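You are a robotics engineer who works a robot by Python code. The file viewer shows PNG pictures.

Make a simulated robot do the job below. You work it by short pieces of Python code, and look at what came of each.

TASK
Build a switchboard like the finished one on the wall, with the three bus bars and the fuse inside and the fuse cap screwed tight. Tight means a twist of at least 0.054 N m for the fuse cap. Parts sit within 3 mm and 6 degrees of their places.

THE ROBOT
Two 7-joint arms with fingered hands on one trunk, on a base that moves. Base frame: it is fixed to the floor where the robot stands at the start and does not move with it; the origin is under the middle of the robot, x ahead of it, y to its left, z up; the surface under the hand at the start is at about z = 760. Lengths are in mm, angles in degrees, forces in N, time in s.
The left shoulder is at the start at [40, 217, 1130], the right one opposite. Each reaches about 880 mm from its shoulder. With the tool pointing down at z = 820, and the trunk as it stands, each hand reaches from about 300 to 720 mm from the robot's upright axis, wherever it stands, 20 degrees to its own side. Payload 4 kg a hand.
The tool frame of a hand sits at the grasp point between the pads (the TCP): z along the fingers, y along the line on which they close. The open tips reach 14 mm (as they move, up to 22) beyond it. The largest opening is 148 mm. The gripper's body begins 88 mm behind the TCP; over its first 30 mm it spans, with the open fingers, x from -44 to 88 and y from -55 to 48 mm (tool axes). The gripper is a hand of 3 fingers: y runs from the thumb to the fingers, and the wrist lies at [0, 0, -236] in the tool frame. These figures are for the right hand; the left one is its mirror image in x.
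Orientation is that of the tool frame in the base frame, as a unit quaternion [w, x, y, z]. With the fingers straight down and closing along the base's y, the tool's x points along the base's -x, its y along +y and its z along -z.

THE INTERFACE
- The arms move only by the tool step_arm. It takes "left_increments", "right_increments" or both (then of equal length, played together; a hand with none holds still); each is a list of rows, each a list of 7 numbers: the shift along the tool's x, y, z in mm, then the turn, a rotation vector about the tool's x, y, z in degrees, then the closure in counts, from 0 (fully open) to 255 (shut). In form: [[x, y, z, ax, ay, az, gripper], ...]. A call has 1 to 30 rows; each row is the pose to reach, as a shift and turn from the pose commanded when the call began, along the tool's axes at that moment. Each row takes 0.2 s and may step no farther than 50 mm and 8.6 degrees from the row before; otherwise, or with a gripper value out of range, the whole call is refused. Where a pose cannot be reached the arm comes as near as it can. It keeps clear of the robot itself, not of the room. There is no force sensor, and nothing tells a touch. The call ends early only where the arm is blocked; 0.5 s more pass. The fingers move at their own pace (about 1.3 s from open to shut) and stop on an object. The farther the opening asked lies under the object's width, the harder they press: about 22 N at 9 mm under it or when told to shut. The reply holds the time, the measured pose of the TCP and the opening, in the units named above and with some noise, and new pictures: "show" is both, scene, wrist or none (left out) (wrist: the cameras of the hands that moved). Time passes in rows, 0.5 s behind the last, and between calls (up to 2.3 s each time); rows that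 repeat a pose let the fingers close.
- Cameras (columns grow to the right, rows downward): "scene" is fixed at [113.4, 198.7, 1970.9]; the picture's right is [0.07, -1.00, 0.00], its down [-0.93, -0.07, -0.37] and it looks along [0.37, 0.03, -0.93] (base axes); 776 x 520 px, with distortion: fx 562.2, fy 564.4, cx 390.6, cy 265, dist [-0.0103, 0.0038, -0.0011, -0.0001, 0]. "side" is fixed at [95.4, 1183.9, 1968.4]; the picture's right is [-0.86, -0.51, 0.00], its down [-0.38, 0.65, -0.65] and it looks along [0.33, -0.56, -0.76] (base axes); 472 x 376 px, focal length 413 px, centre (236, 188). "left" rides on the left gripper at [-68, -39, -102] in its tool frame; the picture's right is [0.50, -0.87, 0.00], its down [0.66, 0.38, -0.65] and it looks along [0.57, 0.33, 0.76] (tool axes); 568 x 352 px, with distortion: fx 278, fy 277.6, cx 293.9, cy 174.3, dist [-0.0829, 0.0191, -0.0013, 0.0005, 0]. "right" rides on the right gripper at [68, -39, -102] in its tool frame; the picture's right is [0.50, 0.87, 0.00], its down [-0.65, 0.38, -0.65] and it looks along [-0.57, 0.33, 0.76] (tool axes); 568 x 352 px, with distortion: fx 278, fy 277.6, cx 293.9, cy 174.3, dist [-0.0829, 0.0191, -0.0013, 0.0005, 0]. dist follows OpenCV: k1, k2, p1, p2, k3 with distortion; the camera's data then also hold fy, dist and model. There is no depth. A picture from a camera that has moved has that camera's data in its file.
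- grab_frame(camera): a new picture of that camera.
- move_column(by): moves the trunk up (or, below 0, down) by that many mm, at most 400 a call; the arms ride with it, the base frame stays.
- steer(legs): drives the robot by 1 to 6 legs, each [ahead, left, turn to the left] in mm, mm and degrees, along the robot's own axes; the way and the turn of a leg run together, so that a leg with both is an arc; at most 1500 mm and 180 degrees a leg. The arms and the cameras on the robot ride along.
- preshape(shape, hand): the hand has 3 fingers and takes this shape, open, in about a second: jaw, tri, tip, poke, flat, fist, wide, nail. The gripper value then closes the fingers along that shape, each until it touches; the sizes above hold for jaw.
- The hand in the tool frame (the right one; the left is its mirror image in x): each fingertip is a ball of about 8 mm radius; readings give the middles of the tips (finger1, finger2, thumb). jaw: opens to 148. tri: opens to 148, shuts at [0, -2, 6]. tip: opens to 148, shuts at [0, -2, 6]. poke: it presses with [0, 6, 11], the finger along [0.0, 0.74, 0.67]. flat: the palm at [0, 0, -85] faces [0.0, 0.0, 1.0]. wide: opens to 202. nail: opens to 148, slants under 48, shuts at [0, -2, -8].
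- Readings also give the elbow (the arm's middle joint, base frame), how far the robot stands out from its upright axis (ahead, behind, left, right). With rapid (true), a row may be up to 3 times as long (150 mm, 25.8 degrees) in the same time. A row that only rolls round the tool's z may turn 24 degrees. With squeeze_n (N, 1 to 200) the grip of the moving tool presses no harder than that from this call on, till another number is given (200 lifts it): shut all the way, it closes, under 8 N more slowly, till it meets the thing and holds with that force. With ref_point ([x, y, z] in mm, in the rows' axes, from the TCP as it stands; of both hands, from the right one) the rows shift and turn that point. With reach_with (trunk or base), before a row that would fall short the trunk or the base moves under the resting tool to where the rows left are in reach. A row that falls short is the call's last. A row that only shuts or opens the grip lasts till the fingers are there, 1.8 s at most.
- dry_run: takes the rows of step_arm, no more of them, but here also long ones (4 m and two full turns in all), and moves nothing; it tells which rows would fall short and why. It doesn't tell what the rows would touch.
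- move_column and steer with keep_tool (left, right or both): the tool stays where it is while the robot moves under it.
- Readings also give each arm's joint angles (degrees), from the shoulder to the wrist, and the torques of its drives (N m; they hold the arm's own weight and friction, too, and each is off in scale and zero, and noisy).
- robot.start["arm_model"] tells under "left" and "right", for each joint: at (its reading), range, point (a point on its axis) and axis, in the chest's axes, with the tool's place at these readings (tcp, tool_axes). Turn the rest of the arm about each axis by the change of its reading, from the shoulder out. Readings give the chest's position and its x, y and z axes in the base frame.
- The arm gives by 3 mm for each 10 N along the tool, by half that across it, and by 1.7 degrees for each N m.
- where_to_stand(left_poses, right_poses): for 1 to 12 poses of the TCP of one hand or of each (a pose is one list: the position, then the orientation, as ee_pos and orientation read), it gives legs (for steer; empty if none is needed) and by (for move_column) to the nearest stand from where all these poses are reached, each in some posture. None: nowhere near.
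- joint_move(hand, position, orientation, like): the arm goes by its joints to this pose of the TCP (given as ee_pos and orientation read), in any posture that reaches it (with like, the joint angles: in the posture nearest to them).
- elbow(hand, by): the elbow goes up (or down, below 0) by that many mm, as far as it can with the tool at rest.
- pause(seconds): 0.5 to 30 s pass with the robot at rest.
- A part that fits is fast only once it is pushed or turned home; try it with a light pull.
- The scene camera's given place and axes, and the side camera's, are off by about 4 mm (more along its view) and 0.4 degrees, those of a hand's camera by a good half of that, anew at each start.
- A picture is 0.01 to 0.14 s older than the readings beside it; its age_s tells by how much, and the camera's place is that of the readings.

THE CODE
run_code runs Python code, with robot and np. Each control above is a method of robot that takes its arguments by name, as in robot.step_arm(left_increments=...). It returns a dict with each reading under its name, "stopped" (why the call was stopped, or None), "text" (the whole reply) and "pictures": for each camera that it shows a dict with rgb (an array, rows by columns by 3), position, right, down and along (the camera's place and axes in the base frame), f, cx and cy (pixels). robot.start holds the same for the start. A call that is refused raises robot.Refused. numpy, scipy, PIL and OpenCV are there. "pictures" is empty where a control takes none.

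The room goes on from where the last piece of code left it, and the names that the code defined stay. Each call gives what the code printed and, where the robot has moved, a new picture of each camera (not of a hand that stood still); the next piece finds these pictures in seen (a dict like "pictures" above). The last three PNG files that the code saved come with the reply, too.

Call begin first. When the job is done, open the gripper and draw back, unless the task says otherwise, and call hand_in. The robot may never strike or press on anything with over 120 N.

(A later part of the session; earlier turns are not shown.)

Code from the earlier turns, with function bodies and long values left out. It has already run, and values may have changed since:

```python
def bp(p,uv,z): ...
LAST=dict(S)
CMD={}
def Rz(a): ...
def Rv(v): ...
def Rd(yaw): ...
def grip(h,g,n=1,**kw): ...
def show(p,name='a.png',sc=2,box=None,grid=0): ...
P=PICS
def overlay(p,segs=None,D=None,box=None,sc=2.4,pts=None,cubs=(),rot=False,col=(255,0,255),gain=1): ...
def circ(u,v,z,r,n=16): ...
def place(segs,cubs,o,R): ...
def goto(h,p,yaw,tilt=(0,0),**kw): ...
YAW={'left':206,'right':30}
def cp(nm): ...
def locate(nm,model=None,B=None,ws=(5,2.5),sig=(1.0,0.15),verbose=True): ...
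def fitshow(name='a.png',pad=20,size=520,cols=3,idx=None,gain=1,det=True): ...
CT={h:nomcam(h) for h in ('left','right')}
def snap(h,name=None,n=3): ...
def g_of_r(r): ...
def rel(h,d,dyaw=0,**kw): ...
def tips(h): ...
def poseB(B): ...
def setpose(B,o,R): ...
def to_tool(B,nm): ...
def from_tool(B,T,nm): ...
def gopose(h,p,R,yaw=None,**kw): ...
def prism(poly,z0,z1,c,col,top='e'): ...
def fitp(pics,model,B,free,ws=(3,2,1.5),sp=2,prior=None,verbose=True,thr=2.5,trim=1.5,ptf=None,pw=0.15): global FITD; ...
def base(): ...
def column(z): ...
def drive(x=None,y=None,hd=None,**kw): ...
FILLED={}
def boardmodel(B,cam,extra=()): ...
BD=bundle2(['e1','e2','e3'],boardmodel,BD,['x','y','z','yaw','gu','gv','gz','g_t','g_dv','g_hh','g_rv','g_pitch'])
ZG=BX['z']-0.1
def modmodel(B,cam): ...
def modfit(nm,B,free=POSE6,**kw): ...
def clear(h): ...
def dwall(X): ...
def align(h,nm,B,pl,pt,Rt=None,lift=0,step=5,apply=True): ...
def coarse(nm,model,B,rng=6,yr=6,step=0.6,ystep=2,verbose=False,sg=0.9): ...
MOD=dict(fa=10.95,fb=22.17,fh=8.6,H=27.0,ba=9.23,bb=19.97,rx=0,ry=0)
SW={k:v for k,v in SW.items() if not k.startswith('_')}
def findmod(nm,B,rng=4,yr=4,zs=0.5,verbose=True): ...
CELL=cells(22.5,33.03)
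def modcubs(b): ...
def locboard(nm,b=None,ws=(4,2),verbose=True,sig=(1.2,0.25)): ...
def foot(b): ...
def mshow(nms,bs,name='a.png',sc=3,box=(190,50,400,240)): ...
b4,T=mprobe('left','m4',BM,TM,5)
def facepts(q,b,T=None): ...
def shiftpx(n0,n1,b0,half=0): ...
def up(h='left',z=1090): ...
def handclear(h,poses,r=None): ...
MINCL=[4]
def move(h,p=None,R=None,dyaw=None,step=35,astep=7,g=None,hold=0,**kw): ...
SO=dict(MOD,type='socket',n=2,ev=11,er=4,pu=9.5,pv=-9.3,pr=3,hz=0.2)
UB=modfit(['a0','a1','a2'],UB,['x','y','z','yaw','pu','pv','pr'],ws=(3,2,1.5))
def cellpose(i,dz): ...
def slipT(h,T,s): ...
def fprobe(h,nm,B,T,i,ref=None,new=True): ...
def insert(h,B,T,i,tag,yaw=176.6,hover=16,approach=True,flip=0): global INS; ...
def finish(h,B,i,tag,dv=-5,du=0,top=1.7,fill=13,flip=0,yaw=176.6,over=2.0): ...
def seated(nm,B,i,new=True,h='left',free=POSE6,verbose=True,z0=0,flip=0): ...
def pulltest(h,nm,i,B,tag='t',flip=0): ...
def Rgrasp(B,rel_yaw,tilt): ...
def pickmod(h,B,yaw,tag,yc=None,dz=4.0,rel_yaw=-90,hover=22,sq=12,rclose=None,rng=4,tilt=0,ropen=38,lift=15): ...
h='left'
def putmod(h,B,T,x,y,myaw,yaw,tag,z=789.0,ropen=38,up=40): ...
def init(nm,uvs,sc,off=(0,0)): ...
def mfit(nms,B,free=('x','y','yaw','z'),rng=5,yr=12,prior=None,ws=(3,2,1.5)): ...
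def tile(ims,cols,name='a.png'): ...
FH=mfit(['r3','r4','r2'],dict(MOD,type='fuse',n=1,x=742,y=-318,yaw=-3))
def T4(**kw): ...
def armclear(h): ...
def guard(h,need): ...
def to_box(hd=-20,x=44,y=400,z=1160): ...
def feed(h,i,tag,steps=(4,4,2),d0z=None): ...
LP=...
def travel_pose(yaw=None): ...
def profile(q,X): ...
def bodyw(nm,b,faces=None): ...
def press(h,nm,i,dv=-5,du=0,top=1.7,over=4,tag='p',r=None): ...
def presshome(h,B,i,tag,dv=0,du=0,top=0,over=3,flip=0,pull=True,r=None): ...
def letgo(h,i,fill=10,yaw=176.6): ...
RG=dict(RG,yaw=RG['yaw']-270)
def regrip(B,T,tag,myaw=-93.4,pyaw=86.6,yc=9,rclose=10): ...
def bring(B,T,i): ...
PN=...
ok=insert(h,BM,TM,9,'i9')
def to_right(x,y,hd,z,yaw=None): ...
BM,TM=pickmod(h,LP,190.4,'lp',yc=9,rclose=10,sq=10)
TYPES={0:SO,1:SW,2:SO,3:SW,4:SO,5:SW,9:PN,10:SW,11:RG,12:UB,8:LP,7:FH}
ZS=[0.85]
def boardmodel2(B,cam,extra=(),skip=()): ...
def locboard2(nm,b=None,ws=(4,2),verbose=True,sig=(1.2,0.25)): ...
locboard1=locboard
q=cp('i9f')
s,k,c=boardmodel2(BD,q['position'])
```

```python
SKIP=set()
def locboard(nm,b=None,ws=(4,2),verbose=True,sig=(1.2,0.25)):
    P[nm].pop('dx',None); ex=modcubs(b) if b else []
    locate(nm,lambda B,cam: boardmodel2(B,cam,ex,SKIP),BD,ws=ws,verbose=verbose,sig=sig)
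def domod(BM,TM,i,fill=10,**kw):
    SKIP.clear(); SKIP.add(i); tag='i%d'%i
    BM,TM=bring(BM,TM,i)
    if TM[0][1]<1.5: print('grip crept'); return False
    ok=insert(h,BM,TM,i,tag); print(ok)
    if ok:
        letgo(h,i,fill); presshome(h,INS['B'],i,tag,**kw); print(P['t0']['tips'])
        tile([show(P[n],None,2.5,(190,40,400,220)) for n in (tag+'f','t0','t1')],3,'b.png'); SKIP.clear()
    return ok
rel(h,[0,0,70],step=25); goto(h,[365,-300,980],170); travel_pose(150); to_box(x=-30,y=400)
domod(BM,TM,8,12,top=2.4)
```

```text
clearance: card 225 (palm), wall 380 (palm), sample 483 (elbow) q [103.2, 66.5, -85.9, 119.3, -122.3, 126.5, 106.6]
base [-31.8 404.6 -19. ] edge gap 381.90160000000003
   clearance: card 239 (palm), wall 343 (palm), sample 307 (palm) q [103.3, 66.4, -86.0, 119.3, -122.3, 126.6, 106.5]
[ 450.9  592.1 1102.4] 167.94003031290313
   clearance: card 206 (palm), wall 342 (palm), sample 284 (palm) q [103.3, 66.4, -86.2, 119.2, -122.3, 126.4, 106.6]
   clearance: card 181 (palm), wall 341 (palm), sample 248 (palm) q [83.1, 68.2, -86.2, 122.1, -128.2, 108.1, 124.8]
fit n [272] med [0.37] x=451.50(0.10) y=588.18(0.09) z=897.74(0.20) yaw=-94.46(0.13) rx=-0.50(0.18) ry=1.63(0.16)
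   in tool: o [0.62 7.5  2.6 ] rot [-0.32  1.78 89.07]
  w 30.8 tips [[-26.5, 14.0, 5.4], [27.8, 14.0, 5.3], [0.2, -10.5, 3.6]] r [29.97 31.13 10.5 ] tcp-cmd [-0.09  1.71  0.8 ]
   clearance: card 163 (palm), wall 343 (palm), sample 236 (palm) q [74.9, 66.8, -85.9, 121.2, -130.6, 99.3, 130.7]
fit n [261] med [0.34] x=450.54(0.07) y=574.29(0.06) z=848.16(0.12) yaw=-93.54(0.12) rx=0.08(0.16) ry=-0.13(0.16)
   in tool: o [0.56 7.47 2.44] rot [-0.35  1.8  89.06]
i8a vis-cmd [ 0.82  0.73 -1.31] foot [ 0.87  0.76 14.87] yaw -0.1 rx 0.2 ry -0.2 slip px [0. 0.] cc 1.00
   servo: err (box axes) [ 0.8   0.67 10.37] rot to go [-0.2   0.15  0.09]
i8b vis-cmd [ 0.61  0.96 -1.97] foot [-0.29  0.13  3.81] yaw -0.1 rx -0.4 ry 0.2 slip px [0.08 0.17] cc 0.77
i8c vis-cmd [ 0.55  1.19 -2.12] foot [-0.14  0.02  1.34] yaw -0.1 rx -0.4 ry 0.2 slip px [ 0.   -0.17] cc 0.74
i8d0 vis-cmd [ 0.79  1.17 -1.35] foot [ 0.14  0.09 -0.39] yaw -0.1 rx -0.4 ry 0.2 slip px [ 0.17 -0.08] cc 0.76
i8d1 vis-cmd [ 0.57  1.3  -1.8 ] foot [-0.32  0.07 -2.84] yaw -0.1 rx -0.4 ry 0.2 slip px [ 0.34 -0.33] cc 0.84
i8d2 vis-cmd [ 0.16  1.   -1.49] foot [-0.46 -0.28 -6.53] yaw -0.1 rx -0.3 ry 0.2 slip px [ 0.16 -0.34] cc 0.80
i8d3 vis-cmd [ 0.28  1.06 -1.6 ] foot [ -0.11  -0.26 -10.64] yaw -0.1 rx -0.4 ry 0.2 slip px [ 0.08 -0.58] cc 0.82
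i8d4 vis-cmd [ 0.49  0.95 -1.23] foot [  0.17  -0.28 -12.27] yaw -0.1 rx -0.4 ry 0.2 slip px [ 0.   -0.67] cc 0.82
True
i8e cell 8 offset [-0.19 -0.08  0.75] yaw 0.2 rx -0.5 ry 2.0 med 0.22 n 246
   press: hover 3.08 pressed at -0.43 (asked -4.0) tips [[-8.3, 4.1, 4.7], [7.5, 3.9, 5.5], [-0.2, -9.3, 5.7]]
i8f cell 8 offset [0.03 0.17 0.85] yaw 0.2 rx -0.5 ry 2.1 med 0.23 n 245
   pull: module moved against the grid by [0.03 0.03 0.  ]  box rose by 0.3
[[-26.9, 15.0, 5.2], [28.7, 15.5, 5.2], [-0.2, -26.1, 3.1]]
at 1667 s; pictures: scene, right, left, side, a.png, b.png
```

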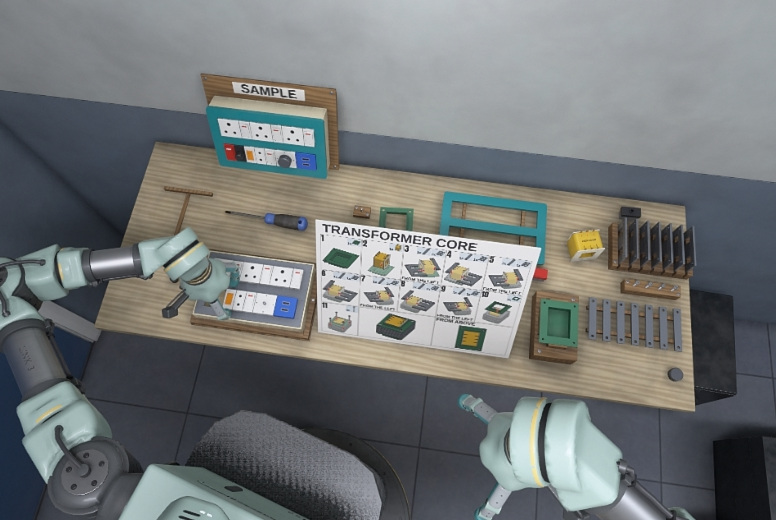

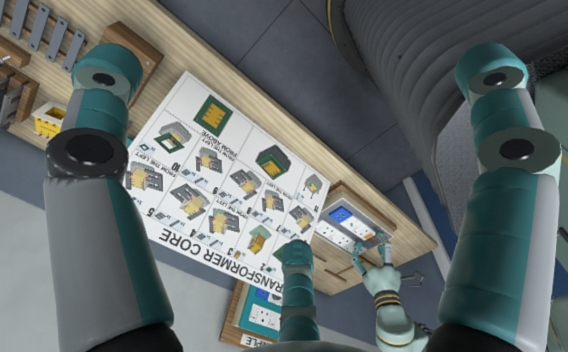

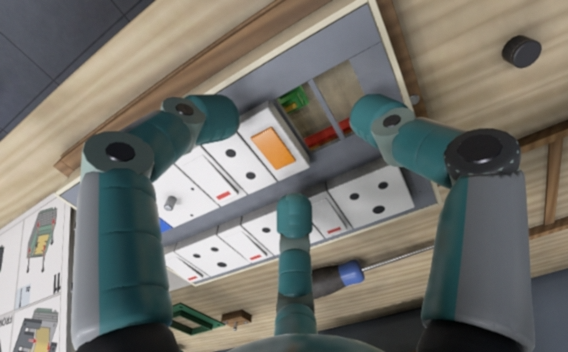

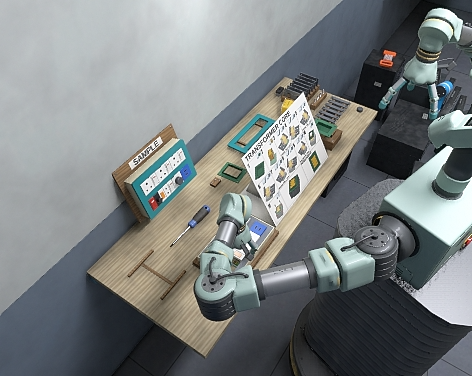

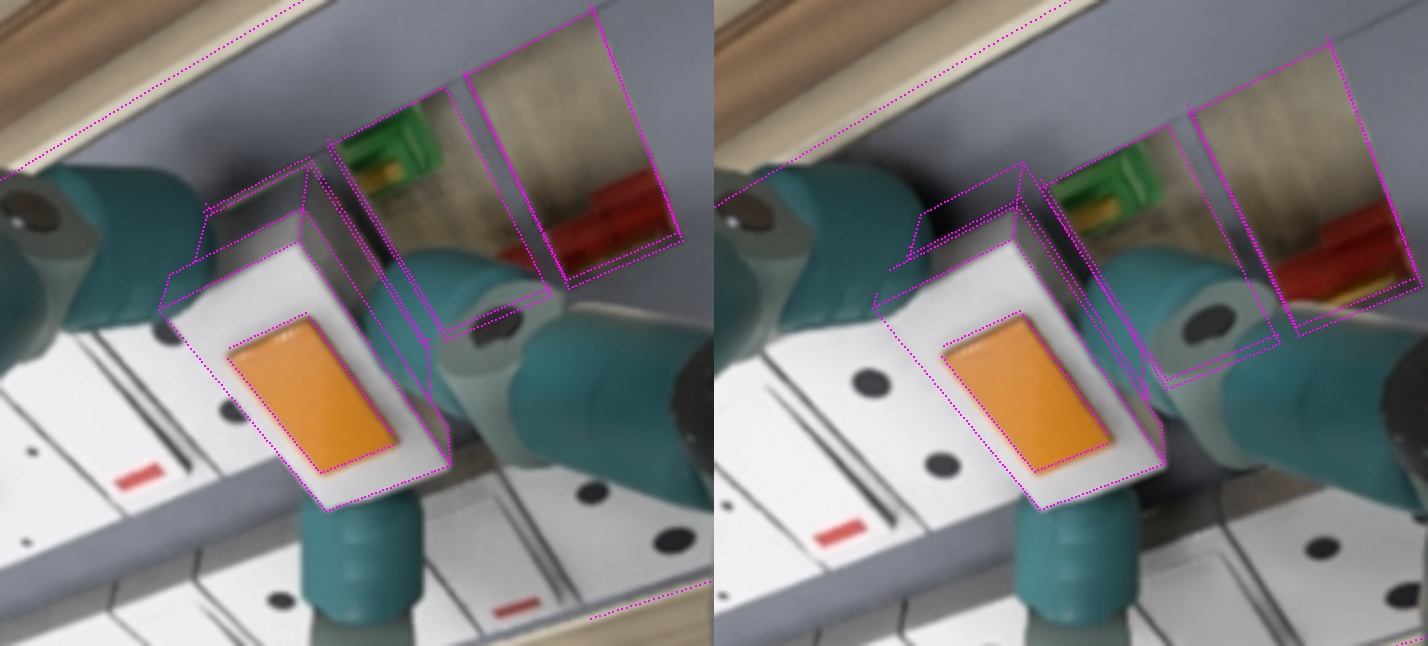

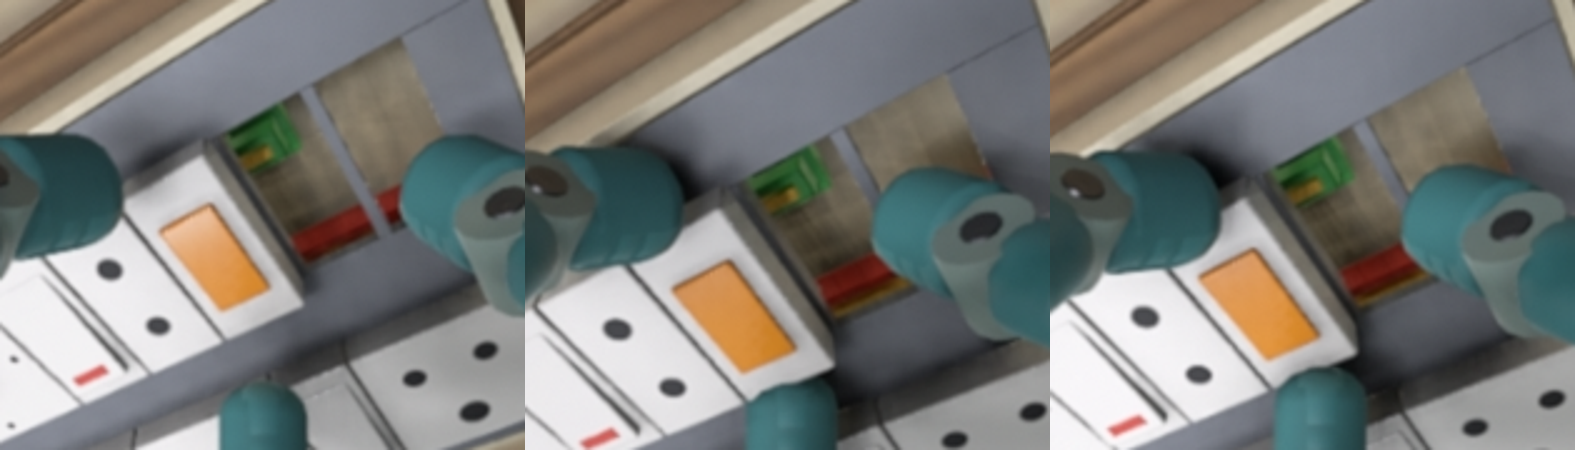

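```python
def drack(X):
    dx=np.maximum(X[:,0]-(704.6+0.057*(X[:,1]+287)),0); dy=np.maximum(X[:,1]+285,0); dz=np.maximum(X[:,2]-828.5,0); return np.sqrt(dx**2+dy**2+dz**2)
def links(c,R,r):
    out=[];t=np.linspace(0,1,8)[:,None]
    for e in (np.array([.866,.5,0]),np.array([-.866,.5,0]),np.array([0,-1.,0])):
        K=[e*r+[0,0,6],e*(14+0.82*r)+[0,0,-13],e*(38+0.42*r)+[0,0,-42],e*42+[0,0,-85]]
        out+=[a+t*(b-a) for a,b in zip(K,K[1:])]
    return c+np.concatenate(out)@R.T
def lane(c,R,r):
    L=links(c,R,r); palm=c-R[:,2]*np.array([[95],[120]]); cam=(c+R@CT['left'][0])[None]
    return drack(L).min()-10,dwall(L).min()-10,min(dwall(palm).min()-50,dwall(cam).min()-18,drack(cam).min()-25)
for r,z,lab in ((17,803.5,'top, open 17'),(13,803.5,'top 13'),(8,803.5,'top shut'),(24,793.5,'flange, open 24'),(28,793.5,'flange 28')):
    res=[]
    for yaw in range(-150,210,10):
        for tx in (-15,0,15):
            for ty in range(0,-22,-2):
                R=Rv([tx,ty,0])@Rd(yaw); c=np.array([742.2,-318.8,z-6])-R[:,2]*6; d=lane(c,R,r); res.append((round(min(d),1),yaw,tx,ty,np.round(d,1)))
    res.sort(key=lambda t:-t[0]); print(lab); [print('  ',x) for x in res[:4]]; print('   no side lean',[x for x in res if x[2]==0][:3])
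tile([show(P[n],None,9,bx) for n,bx in (('r3',(215,110,285,175)),('r4',(155,150,225,215)))],2)
```

```text
top, open 17
   (np.float64(3.0), -150, -15, -14, array([ 3. ,  4.8, 22. ]))
   (np.float64(3.0), -30, -15, -14, array([ 3. ,  4.8, 15.5]))
   (np.float64(3.0), 90, -15, -14, array([ 3. ,  4.8, 19.3]))
   (np.float64(2.8), -150, -15, -12, array([ 3.8,  2.8, 18.6]))
   no side lean [(np.float64(0.2), -150, 0, -12, array([ 0.2,  2.1, 17.3])), (np.float64(0.2), -30, 0, -12, array([0.2, 2.1, 7.8])), (np.float64(0.2), 90, 0, -12, array([ 0.2,  2.1, 16.2]))]
top 13
   (np.float64(3.6), -150, -15, -12, array([ 3.6,  4.4, 18.6]))
   (np.float64(3.6), -30, -15, -12, array([ 3.6,  4.4, 11.3]))
   (np.float64(3.6), 90, -15, -12, array([ 3.6,  4.4, 15.7]))
   (np.float64(2.7), -150, -15, -14, array([ 2.7,  6.4, 22. ]))
   no side lean [(np.float64(1.8), -150, 0, -10, array([ 2.8,  1.8, 13.8])), (np.float64(1.8), -30, 0, -10, array([2.8, 1.8, 3.9])), (np.float64(1.8), 90, 0, -10, array([ 2.8,  1.8, 12.2]))]
top shut
   (np.float64(4.5), -150, -15, -10, array([ 4.5,  4.6, 15.2]))
   (np.float64(4.5), -30, -15, -10, array([4.5, 4.6, 7.1]))
   (np.float64(4.5), 90, -15, -10, array([ 4.5,  4.6, 12. ]))
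   (np.float64(4.2), -40, -15, -10, array([ 4.2,  4.9, 15.2]))
   no side lean [(np.float64(3.9), -150, 0, -10, array([ 4.1,  3.9, 13.8])), (np.float64(3.9), -30, 0, -10, array([4.1, 3.9, 3.9])), (np.float64(3.9), 90, 0, -10, array([ 4.1,  3.9, 12.2]))]
flange, open 24
   (np.float64(-0.1), -150, -15, -12, array([ 0.3, -0.1, 18.6]))
   (np.float64(-0.1), -30, -15, -12, array([ 0.3, -0.1, 11.3]))
   (np.float64(-0.1), 90, -15, -12, array([ 0.3, -0.1, 15.7]))
   (np.float64(-1.6), -150, -15, -14, array([-1.6,  1.9, 15.9]))
   no side lean [(np.float64(-1.8), -150, 0, -12, array([-1.8, -0.8, 17.3])), (np.float64(-1.8), -30, 0, -12, array([-1.8, -0.8,  7.8])), (np.float64(-1.8), 90, 0, -12, array([-1.8, -0.8, 16.2]))]
flange 28
   (np.float64(-1.7), -150, -15, -12, array([-0.5, -1.7, 18.6]))
   (np.float64(-1.7), -30, -15, -12, array([-0.5, -1.7, 11.3]))
   (np.float64(-1.7), 90, -15, -12, array([-0.5, -1.7, 15.7]))
   (np.float64(-2.2), -150, -15, -14, array([-2.2,  0.3, 15.9]))
   no side lean [(np.float64(-2.4), -150, 0, -12, array([-2.4, -2.4, 17.3])), (np.float64(-2.4), -30, 0, -12, array([-2.4, -2.4,  7.8])), (np.float64(-2.4), 90, 0, -12, array([-2.4, -2.4, 16.2]))]
at 1667 s; pictures: a.png
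```

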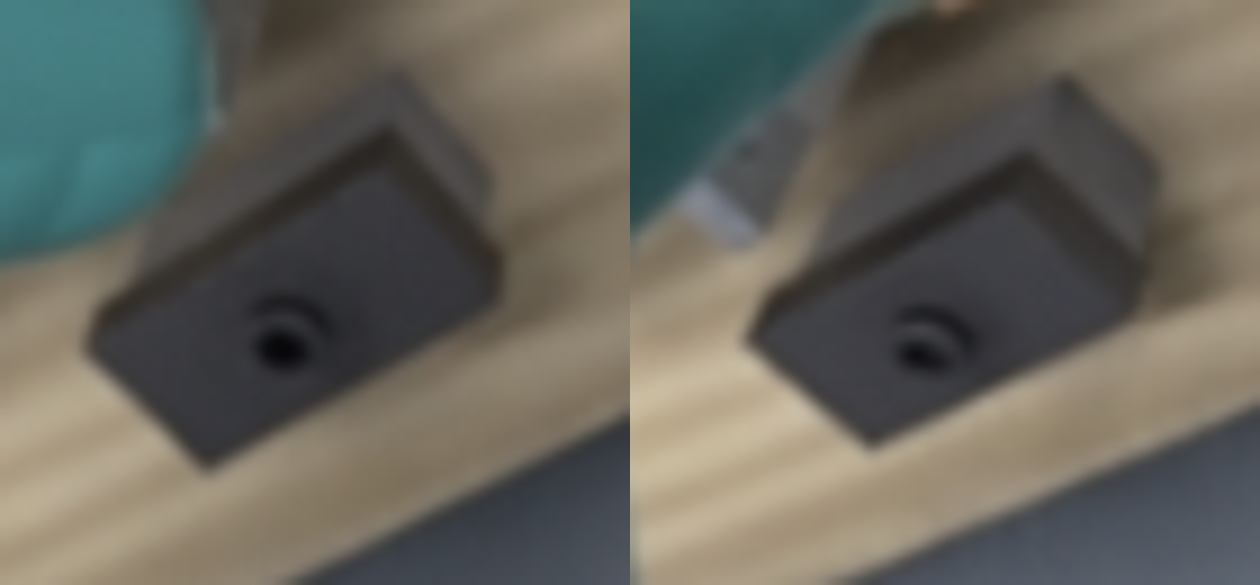

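```python
to_right(-5,-235,-52,1270,yaw=100)
goto(h,[640,-270,1000],88); clear(h); guard(h,60)
grip(h,g_of_r(30),2)
Rf=Rv([0,-11,0])@Rd(88)
gopose(h,[715,-300,880],Rf,yaw=88); clear(h); snap(h,'h0'); print(lane(*CMD[h],30))
gopose(h,[728,-315,850],Rf,yaw=88,step=15); clear(h); snap(h,'h1'); print(lane(*CMD[h],30))
FH=mfit(['h1','h0'],FH,rng=3,yr=4); fitshow('b.png')
show(P['h1'],'a.png',3,(100,0,480,260))
```

```text
base [  -6.1 -226.6  -51.6] edge gap 308.23040000000003
   clearance: card 193 (elbow), wall 179 (elbow), sample 446 (elbow) q [104.5, 68.2, -93.6, 123.2, -119.5, 117.2, 45.1]
[ 494.8 -321.8 1099.9] 67.41166640529886
   clearance: card 152 (elbow), wall 91 (cam), sample 402 (elbow) q [90.8, 75.0, -96.3, 97.8, -122.0, 101.6, 40.9]
   clearance: card 109 (elbow), wall 37 (cam), sample 429 (elbow) q [75.7, 64.6, -98.3, 80.9, -125.5, 75.9, 50.5]
(np.float64(32.5768411011627), np.float64(22.866179363169408), np.float64(38.97857511007601))
   clearance: card 96 (elbow), wall 23 (cam), sample 447 (elbow) q [71.9, 59.7, -97.3, 72.2, -123.1, 71.7, 48.6]
(np.float64(6.845239977591998), np.float64(8.951179363169445), np.float64(25.063575110076044))
fit n [169, 140] med [0.18, 0.24] x=742.54(0.03) y=-318.30(0.09) yaw=-1.43(0.13) z=789.55(0.27)
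at 1686 s; pictures: scene, right, left, side, b.png, a.png
```

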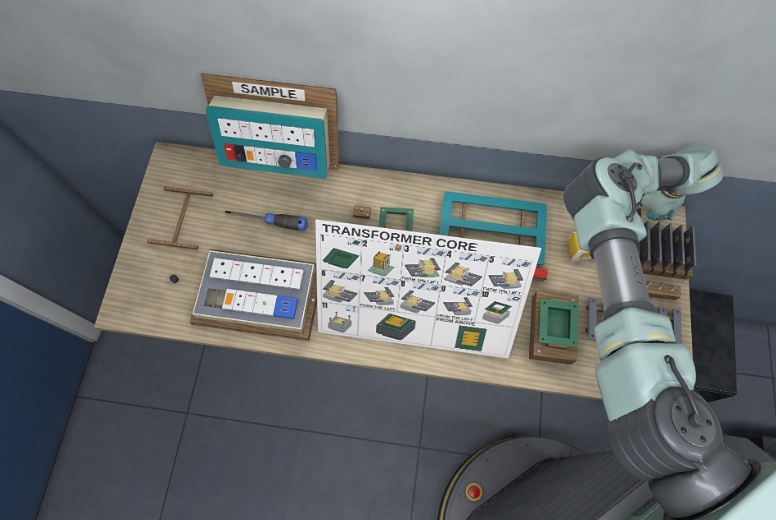

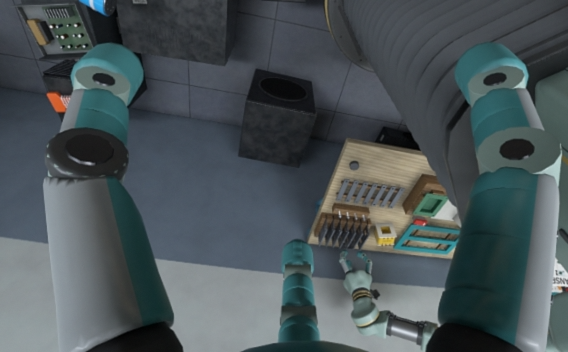

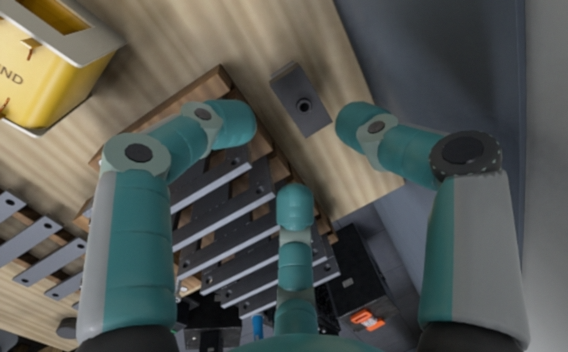

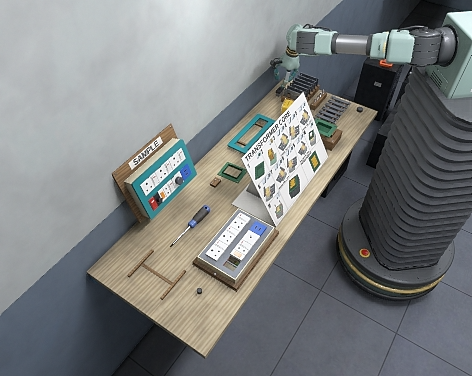

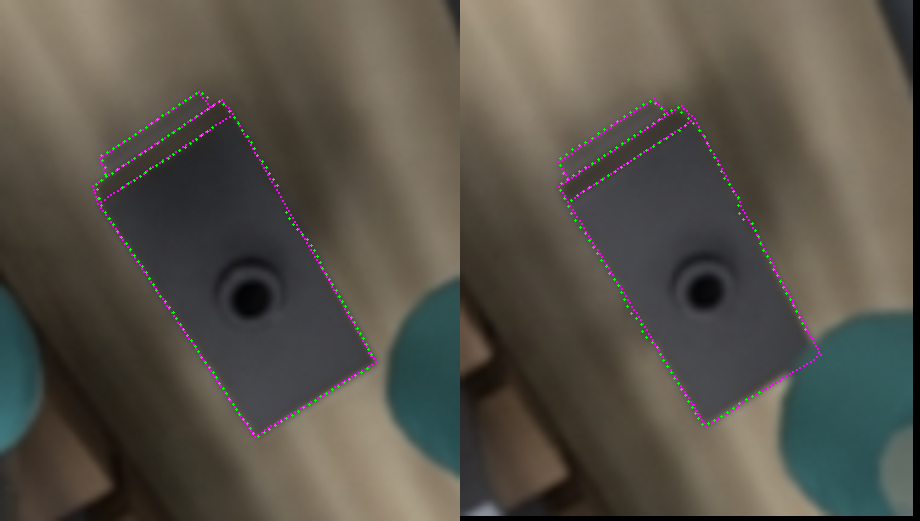

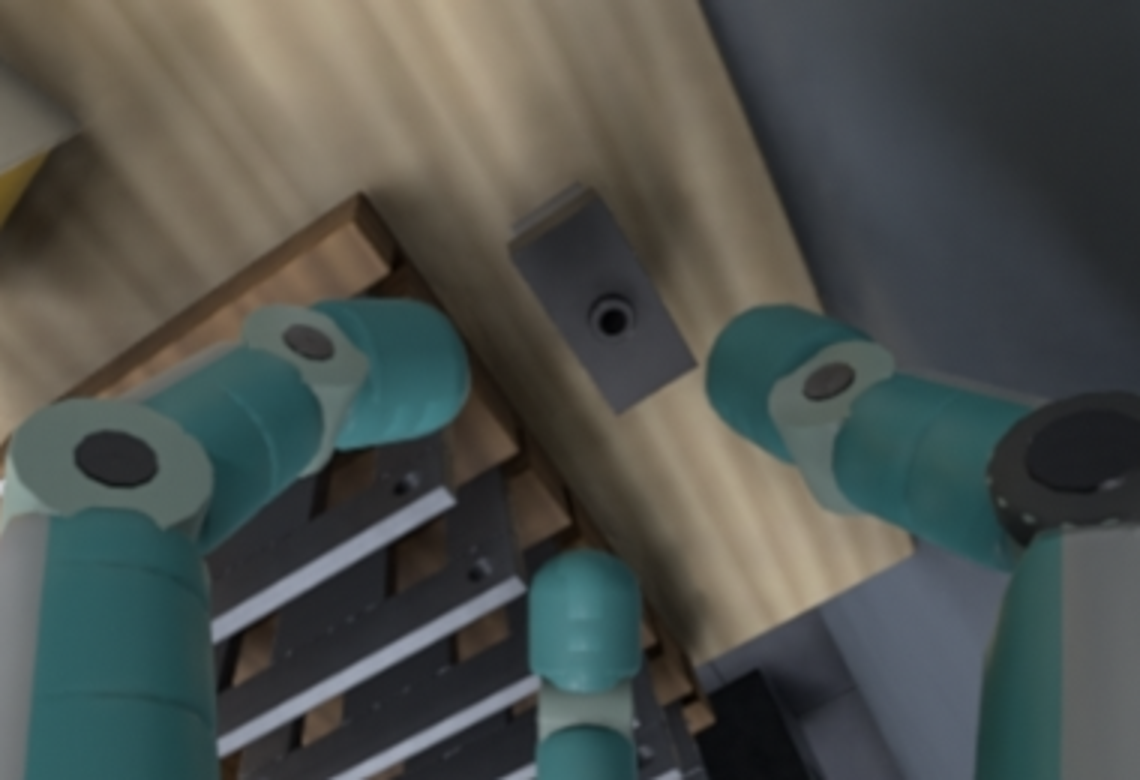

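```python
q=cp('h1'); U=lambda *uv:np.array(uv,float)/3+(100,0)-0.33
E=bp(q,U((698,0),(760,155),(820,302),(915,550)),762.3); print(E,dwall(E))
print(bp(q,U((452,497),(522,583)),828))
def bossmodel(B,cam):
    o,R=poseB(B); c=(cam-o)@R; th=np.linspace(0,2*np.pi,17)[:-1]
    s,k=prism([(B['br']*np.cos(t)+B['bu'],B['br']*np.sin(t)+B['bv']) for t in th],0,B['bz'],c,'e','e'); k=[x if (a[0,2]>0 and x) else None for a,x in zip(s,k)]
    s+=circ(B['bu'],B['bv'],B['bz'],B['hr'],10); k+=['-']*10
    s,c=place(s,[],o,R); return s,k,c
b=fitp(['h1','h0','r3','r4'],bossmodel,dict(FH,br=5.2,bz=2.5,hr=3.,bu=0,bv=0),['br','bz','hr','bu','bv'],ws=(1.5,1.2),sp=1,trim=0,thr=1); fitshow(gain=2.5,size=400,cols=4,pad=8)
```

```text
[[ 793.22 -282.18  762.3 ]
 [ 790.74 -318.02  762.3 ]
 [ 788.52 -359.88  762.3 ]
 [ 782.68 -457.86  762.3 ]] [-2.53 -2.24 -2.57 -2.71]
[[ 702.33 -314.43  828.  ]
 [ 700.75 -339.08  828.  ]]
fit n [65, 54, 18, 21] med [0.28, 0.38, 0.57, 0.2] br=5.88(0.05) bz=4.90(0.27) hr=2.65(0.08) bu=0.00(0.06) bv=0.60(0.14)
at 1686 s; pictures: a.png
```

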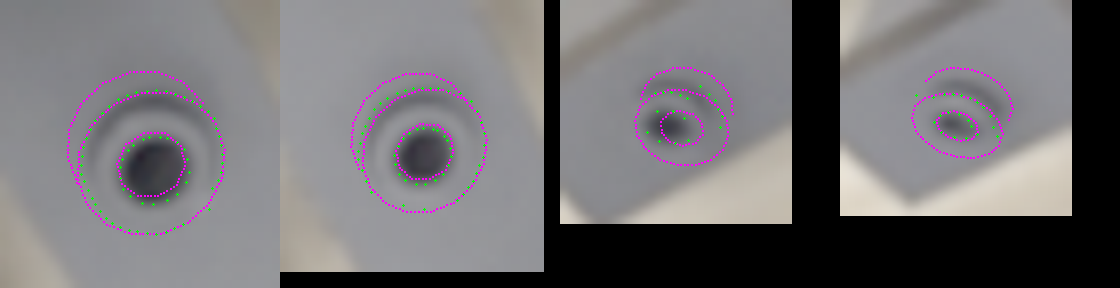

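```python
FH.update(br=5.2,bz=4.0)
grip(h,g_of_r(14),3,squeeze_n=10); tips(h)
Rf=Rv([0,-10,0])@Rd(88.5); ptF=np.array([0,7.0,6.]); plF=(-5.5,0,8.0)
o,R=poseB(FH); cF=o+R@np.array(plF)-Rf@ptF; print(cF,lane(cF,Rf,14))
ps=[cF-Rf[:,2]*d for d in (30,20,10,4)]; print([np.round(lane(p,Rf,14),1) for p in ps])
off=P['h1']['tcp']-P['h1']['cmd'][0]; print(off)
MINCL[0]=1.0
gopose(h,ps[0]-off,Rf,yaw=88,step=8); gopose(h,ps[2]-off,Rf,yaw=88,step=5); snap(h,'h2'); b=findmod('h2',FH,rng=2,zs=0.6)
align(h,'h2',b,plF,ptF,Rf,lift=3,step=3); snap(h,'h3'); b=findmod('h3',b,rng=1.5,zs=0.6); T=to_tool(b,'h3'); print(T[0]+T[1]@np.array(plF)-ptF, P['h3']['tcp']-CMD[h][0]); tips(h); print(lane(P['h3']['tcp'],P['h3']['R'],14))
mshow(['h2','h3'],[b,b],sc=3.6,box=(170,40,420,260))
```

```text
w 13.6 tips [[-11.8, 6.6, 6.2], [11.5, 6.5, 5.7], [0.5, -13.5, 5.8]] r [13.52 13.21 13.51] tcp-cmd [-0.9  0.4 -1. ]
[ 742.89 -318.34  804.67] (np.float64(5.437550077193057), np.float64(-0.3826449162681911), np.float64(8.694132996608118))
[array([14.8,  4.8, 13.9]), array([11.7,  3.1, 12.2]), array([ 8.5,  1.4, 10.4]), array([6.7, 0.3, 9.4])]
[-0.74  0.33 -1.31]
Traceback (most recent call last):
  File "code159", line 8, in <module>
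    gopose(h,ps[0]-off,Rf,yaw=88,step=8); gopose(h,ps[2]-off,Rf,yaw=88,step=5); snap(h,'h2'); b=findmod('h2',FH,rng=2,zs=0.6)
                                          ~~~~~~^^^^^^^^^^^^^^^^^^^^^^^^^^^^^^
  File "code25", line 9, in gopose
    return move(h,p,R,dyaw=d,**kw)
  File "code84", line 16, in move
    YAW[h]=unwrap(h,CMD[h][1]) if not dyaw else YAW[h]-dyaw; raise RuntimeError('too near: %s'%w)
                                                             ^^^^^^^^^^^^^^^^^^^^^^^^^^^^^^^^^^^^
RuntimeError: too near: {'card': (277.3, 'wrist'), 'wall': (0.6, 'knuck'), 'sample': (595.9, 'cam')}
at 1689 s; pictures: scene, left, side
```

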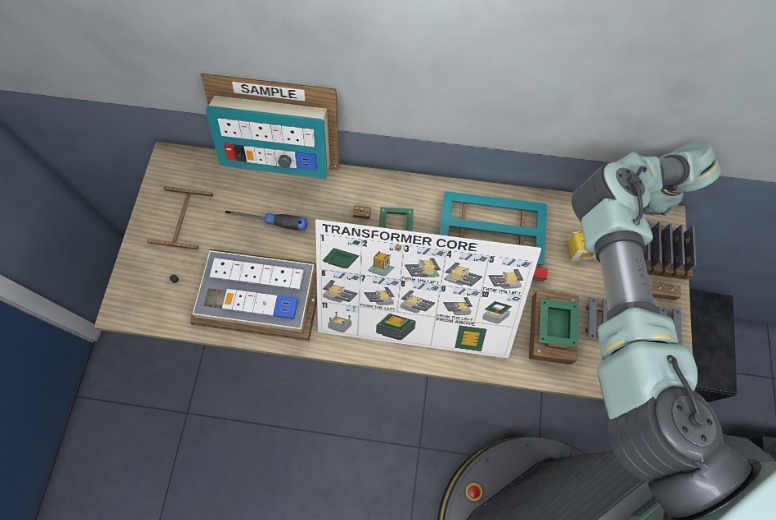

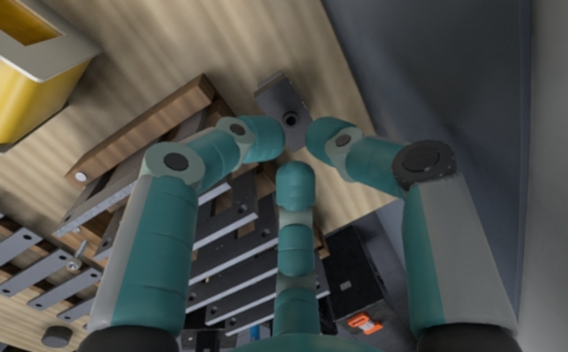

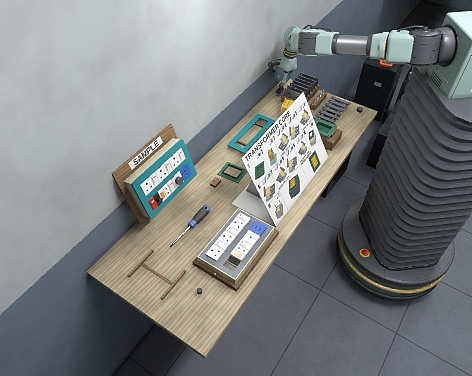

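```python
Rf=Rv([0,-13,0])@Rd(88.5); cF=o+R@np.array(plF)-Rf@ptF; print(cF,lane(cF,Rf,13.5))
ps=[cF-Rf[:,2]*d for d in (30,20,10,4)]; print([np.round(lane(p,Rf,13.5),1) for p in ps])
gopose(h,ps[0]-off,Rf,yaw=88,step=8); gopose(h,ps[2]-off,Rf,yaw=88,step=5); snap(h,'h2'); b=findmod('h2',FH,rng=2,zs=0.6)
align(h,'h2',b,plF,ptF,Rf,lift=3,step=3); snap(h,'h3'); b=findmod('h3',b,rng=1.5,zs=0.6); T=to_tool(b,'h3'); print(T[0]+T[1]@np.array(plF)-ptF, P['h3']['tcp']-CMD[h][0]); tips(h); print(lane(P['h3']['tcp'],P['h3']['R'],13.5))
def pshow(nms,bs,sc=3.6,box=(170,40,420,260),name='a.png',gain=1.5):
    ims=[]
    for nm,b in zip(nms,bs):
        q=cp(nm); s,k,c=modmodel(b,q['position']); ims.append(overlay(q,s[[x is not None for x in k]],None,box,sc,cubs=c,gain=gain))
    tile(ims,min(3,len(ims)),name)
pshow(['h2','h3'],[b,b])
```

```text
[ 742.51 -318.34  804.97] (np.float64(3.41118446222319), np.float64(2.8156636798655654), np.float64(14.718202890798125))
[array([12.7,  9.6, 21.5]), array([ 9.6,  7.3, 19.2]), array([ 6.5,  5.1, 17. ]), array([ 4.6,  3.7, 15.6])]
fit n [157] med [0.17] x=742.12(0.06) y=-318.27(0.13) yaw=-1.81(0.21) z=789.24(0.37)
fit n [133] med [0.15] x=742.41(0.07) y=-318.04(0.12) yaw=-1.52(0.26) z=789.42(0.33)
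[-0.16 -0.01  2.43] [ 0.12 -0.38 -1.18]
  w 12.9 tips [[-11.8, 6.6, 6.2], [11.9, 7.1, 6.3], [0.5, -13.5, 5.8]] r [13.52 13.86 13.51] tcp-cmd [ 1.04 -0.09 -1.1 ]
(np.float64(3.768713137164065), np.float64(3.7106572976865664), np.float64(15.820612155829963))
at 1693 s; pictures: scene, left, side, a.png
```

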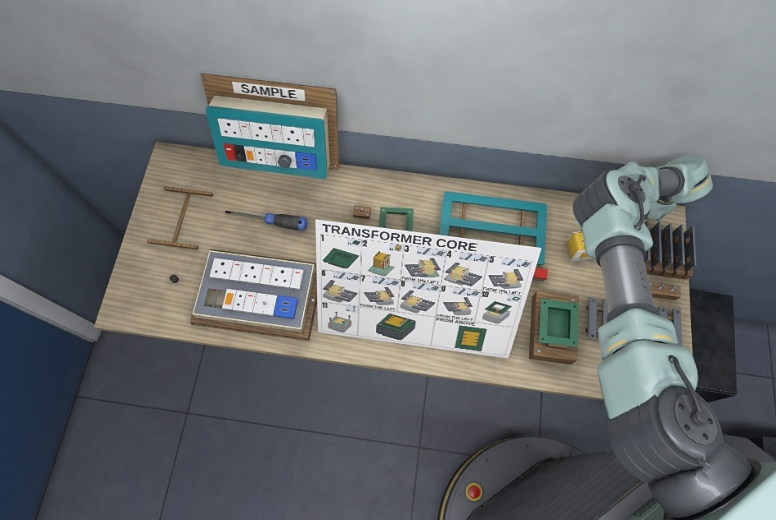

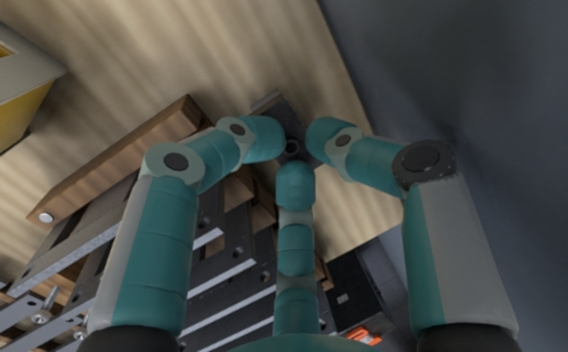

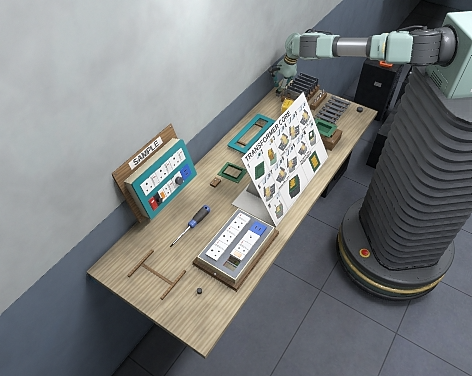

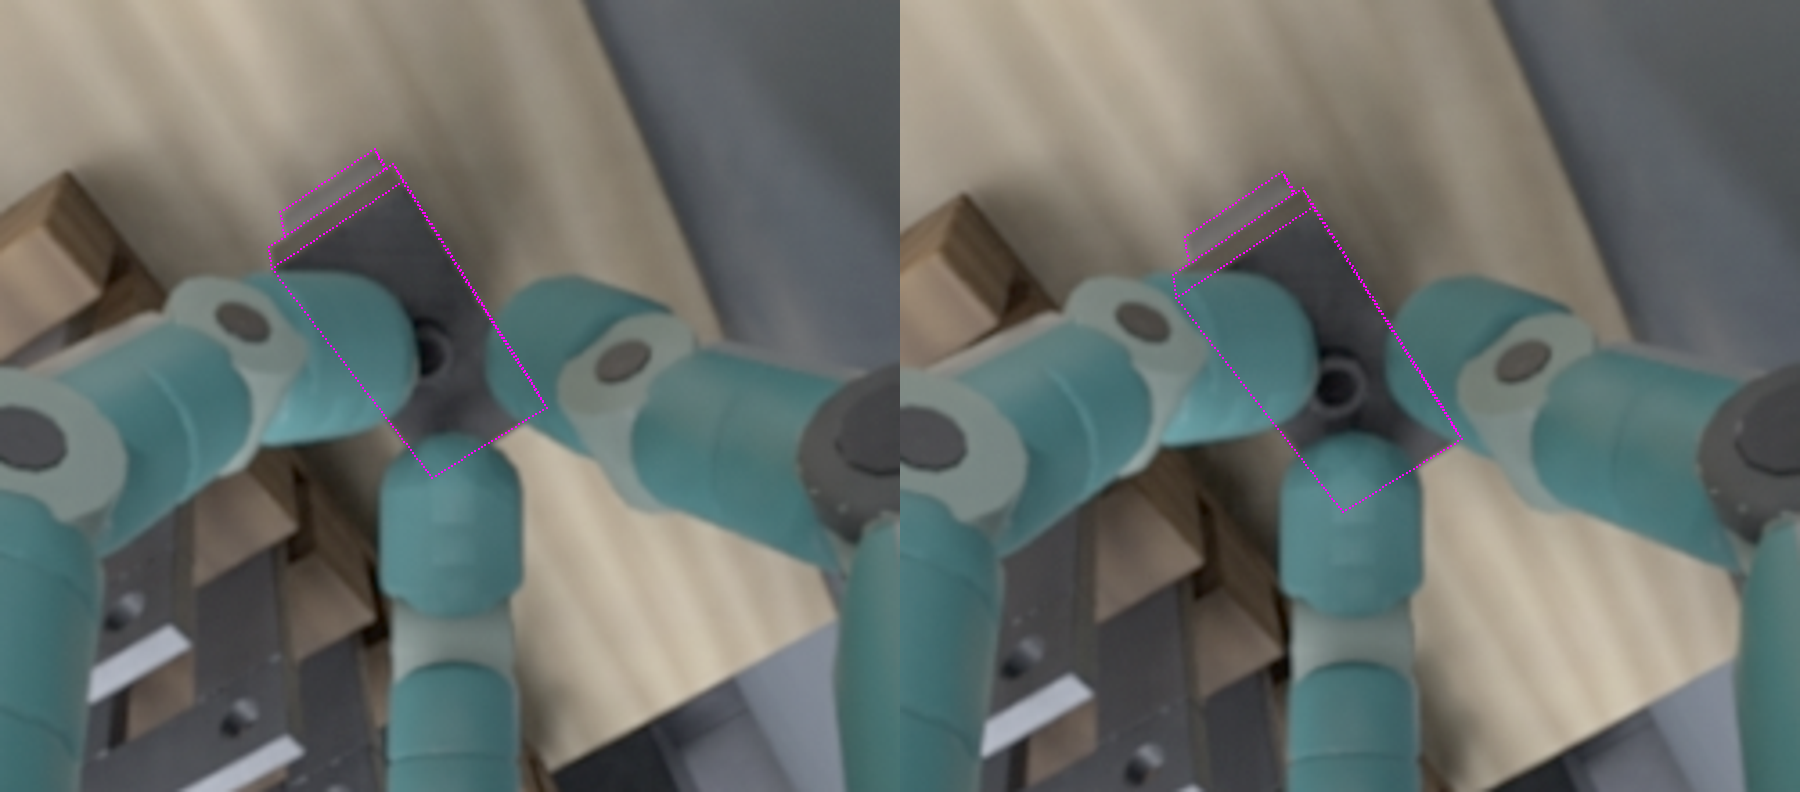

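```python
def dragcheck(nm,T):
    snap(h,nm); b=from_tool(FH,T,nm); b=coarse(nm,modmodel,dict(b,z=789.4,rx=0,ry=0),rng=4,yr=4); b=modfit(nm,b,['x','y','yaw','z'],ws=(2,1.5),prior=dict(z=0.3),verbose=False); T2=to_tool(b,nm)
    print(nm,np.round(poseB(b)[0],1),'yaw %.1f med %.2f'%(b['yaw'],b['_med']),'in tool',T2[0]+T2[1]@np.array(plF)-ptF,'tcp-cmd',P[nm]['tcp']-CMD[h][0],'tips z',[t[2] for t in LAST[h+'_fingertips']],np.round(lane(P[nm]['tcp'],P[nm]['R'],13.5),1)); return b,T2
rel(h,[0,0,-2.8],step=1); b1,T=dragcheck('h4',T)
rel(h,[0.5,10,0],step=2); b2,T=dragcheck('h5',T); pshow(['h4','h5'],[b1,b2])
```

```text
h4 [ 742.4 -319.   789.5] yaw -1.4 med 0.19 in tool [ 0.79 -0.34  1.99] tcp-cmd [-0.05 -0.34  1.2 ] tips z [6.2, 6.0, 5.8] [ 3.4  3.9 16. ]
h5 [ 742.6 -311.3  789.4] yaw -1.5 med 0.13 in tool [ 2.67 -0.66  1.56] tcp-cmd [-0.55 -0.78  0.6 ] tips z [5.7, 5.8, 5.8] [ 4.2  4.5 16.7]
at 1696 s; pictures: scene, left, side, a.png
```

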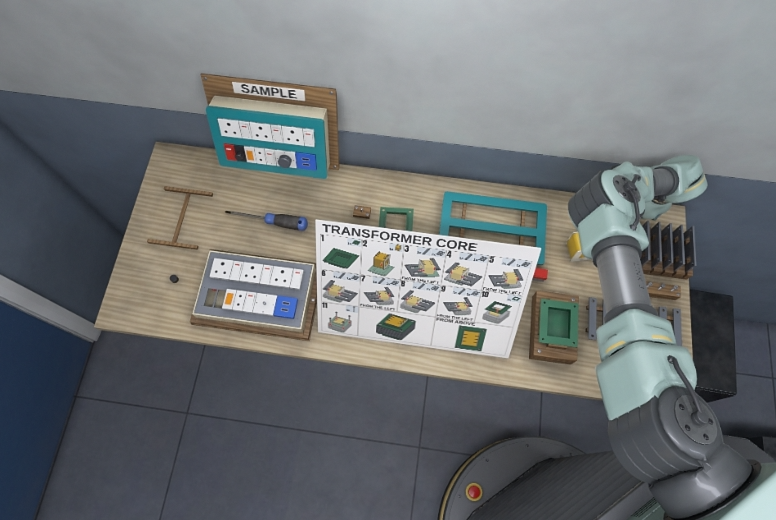

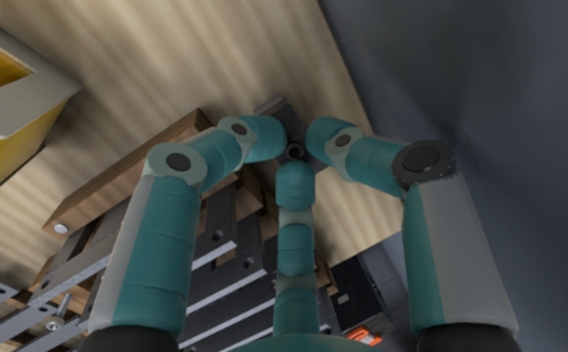

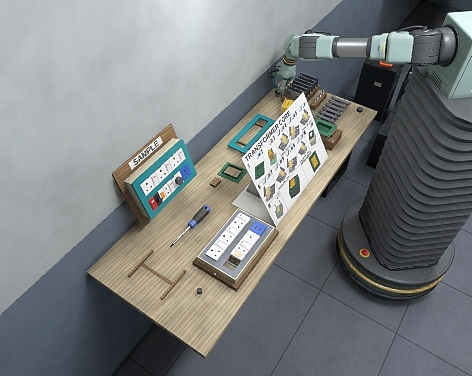

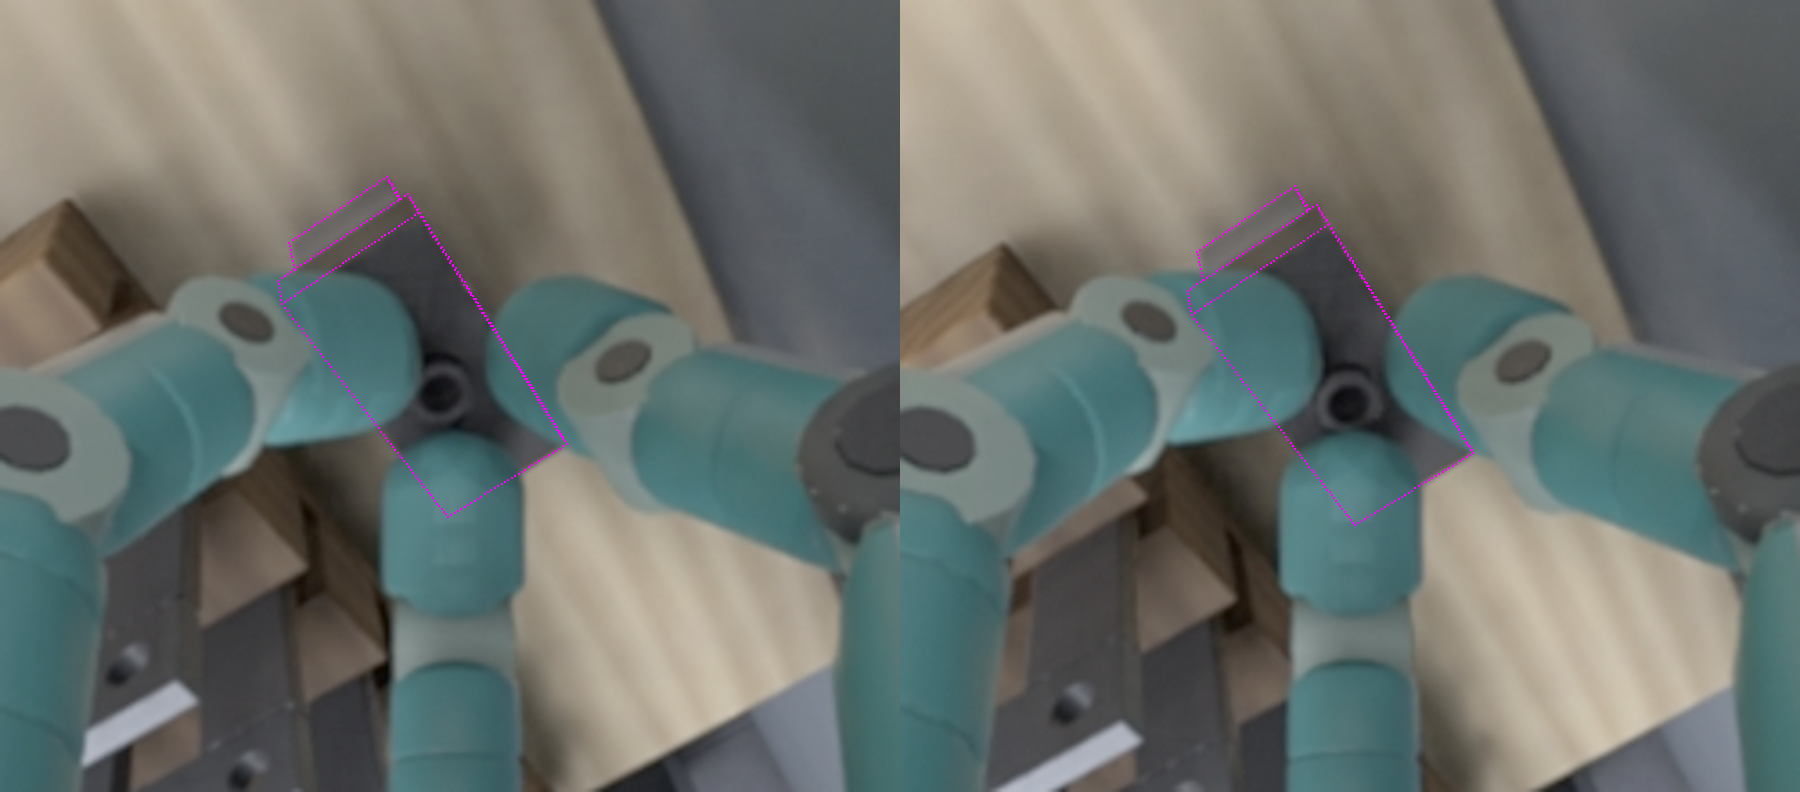

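```python
for k,dy in enumerate((12,15,20,20,25,28)):
    d=P['h5' if k==0 else 'h6']['tcp'][2]-CMD[h][0][2]
    rel(h,[0.03*dy,dy,float(np.clip(d-0.6,-0.5,0.5))*0.6],step=3); b,T=dragcheck('h6',T); e=T[0]+T[1]@np.array(plF)-ptF
    if abs(e[0])>5.5 or abs(e[1])>3.5 or abs(b['yaw']+1.5)>12 or b['_med']>0.4: print('stop'); break
pshow(['h6'],[b])
```

```text
h6 [ 744.1 -300.8  789.7] yaw -4.8 med 0.13 in tool [ 3.47 -0.31  1.9 ] tcp-cmd [ 0.86 -1.16  1.38] tips z [5.5, 6.7, 5.8] [ 5.5  3.4 15.7]
h6 [ 745.3 -285.   789.6] yaw -5.9 med 0.15 in tool [ 3.34 -0.75  1.54] tcp-cmd [ 1.33 -0.41  0.5 ] tips z [5.2, 6.7, 5.8] [ 5.3  3.5 15.7]
h6 [ 743.9 -265.8  789. ] yaw -7.1 med 0.12 in tool [ 3.01 -1.53  1.63] tcp-cmd [-1.5  -1.39 -0.1 ] tips z [5.4, 6.7, 5.8] [ 2.   6.9 18.9]
h6 [ 746.8 -246.7  789.2] yaw -8.8 med 0.15 in tool [ 3.51 -1.18  2.16] tcp-cmd [ 1.06 -1.59  0.95] tips z [4.7, 6.2, 5.8] [ 6.3  5.  17.2]
h6 [ 746.7 -222.4  789.7] yaw -11.2 med 0.21 in tool [ 4.21 -1.16  2.55] tcp-cmd [ 0.17 -1.32  1.62] tips z [4.7, 6.2, 5.8] [24.5  6.7 18.9]
h6 [ 747.  -194.   789.3] yaw -12.6 med 0.17 in tool [ 3.83 -1.35  2.19] tcp-cmd [-0.41 -1.17  0.59] tips z [4.7, 6.2, 5.8] [50.5  8.1 20.3]
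at 1712 s; pictures: scene, left, side, a.png
```

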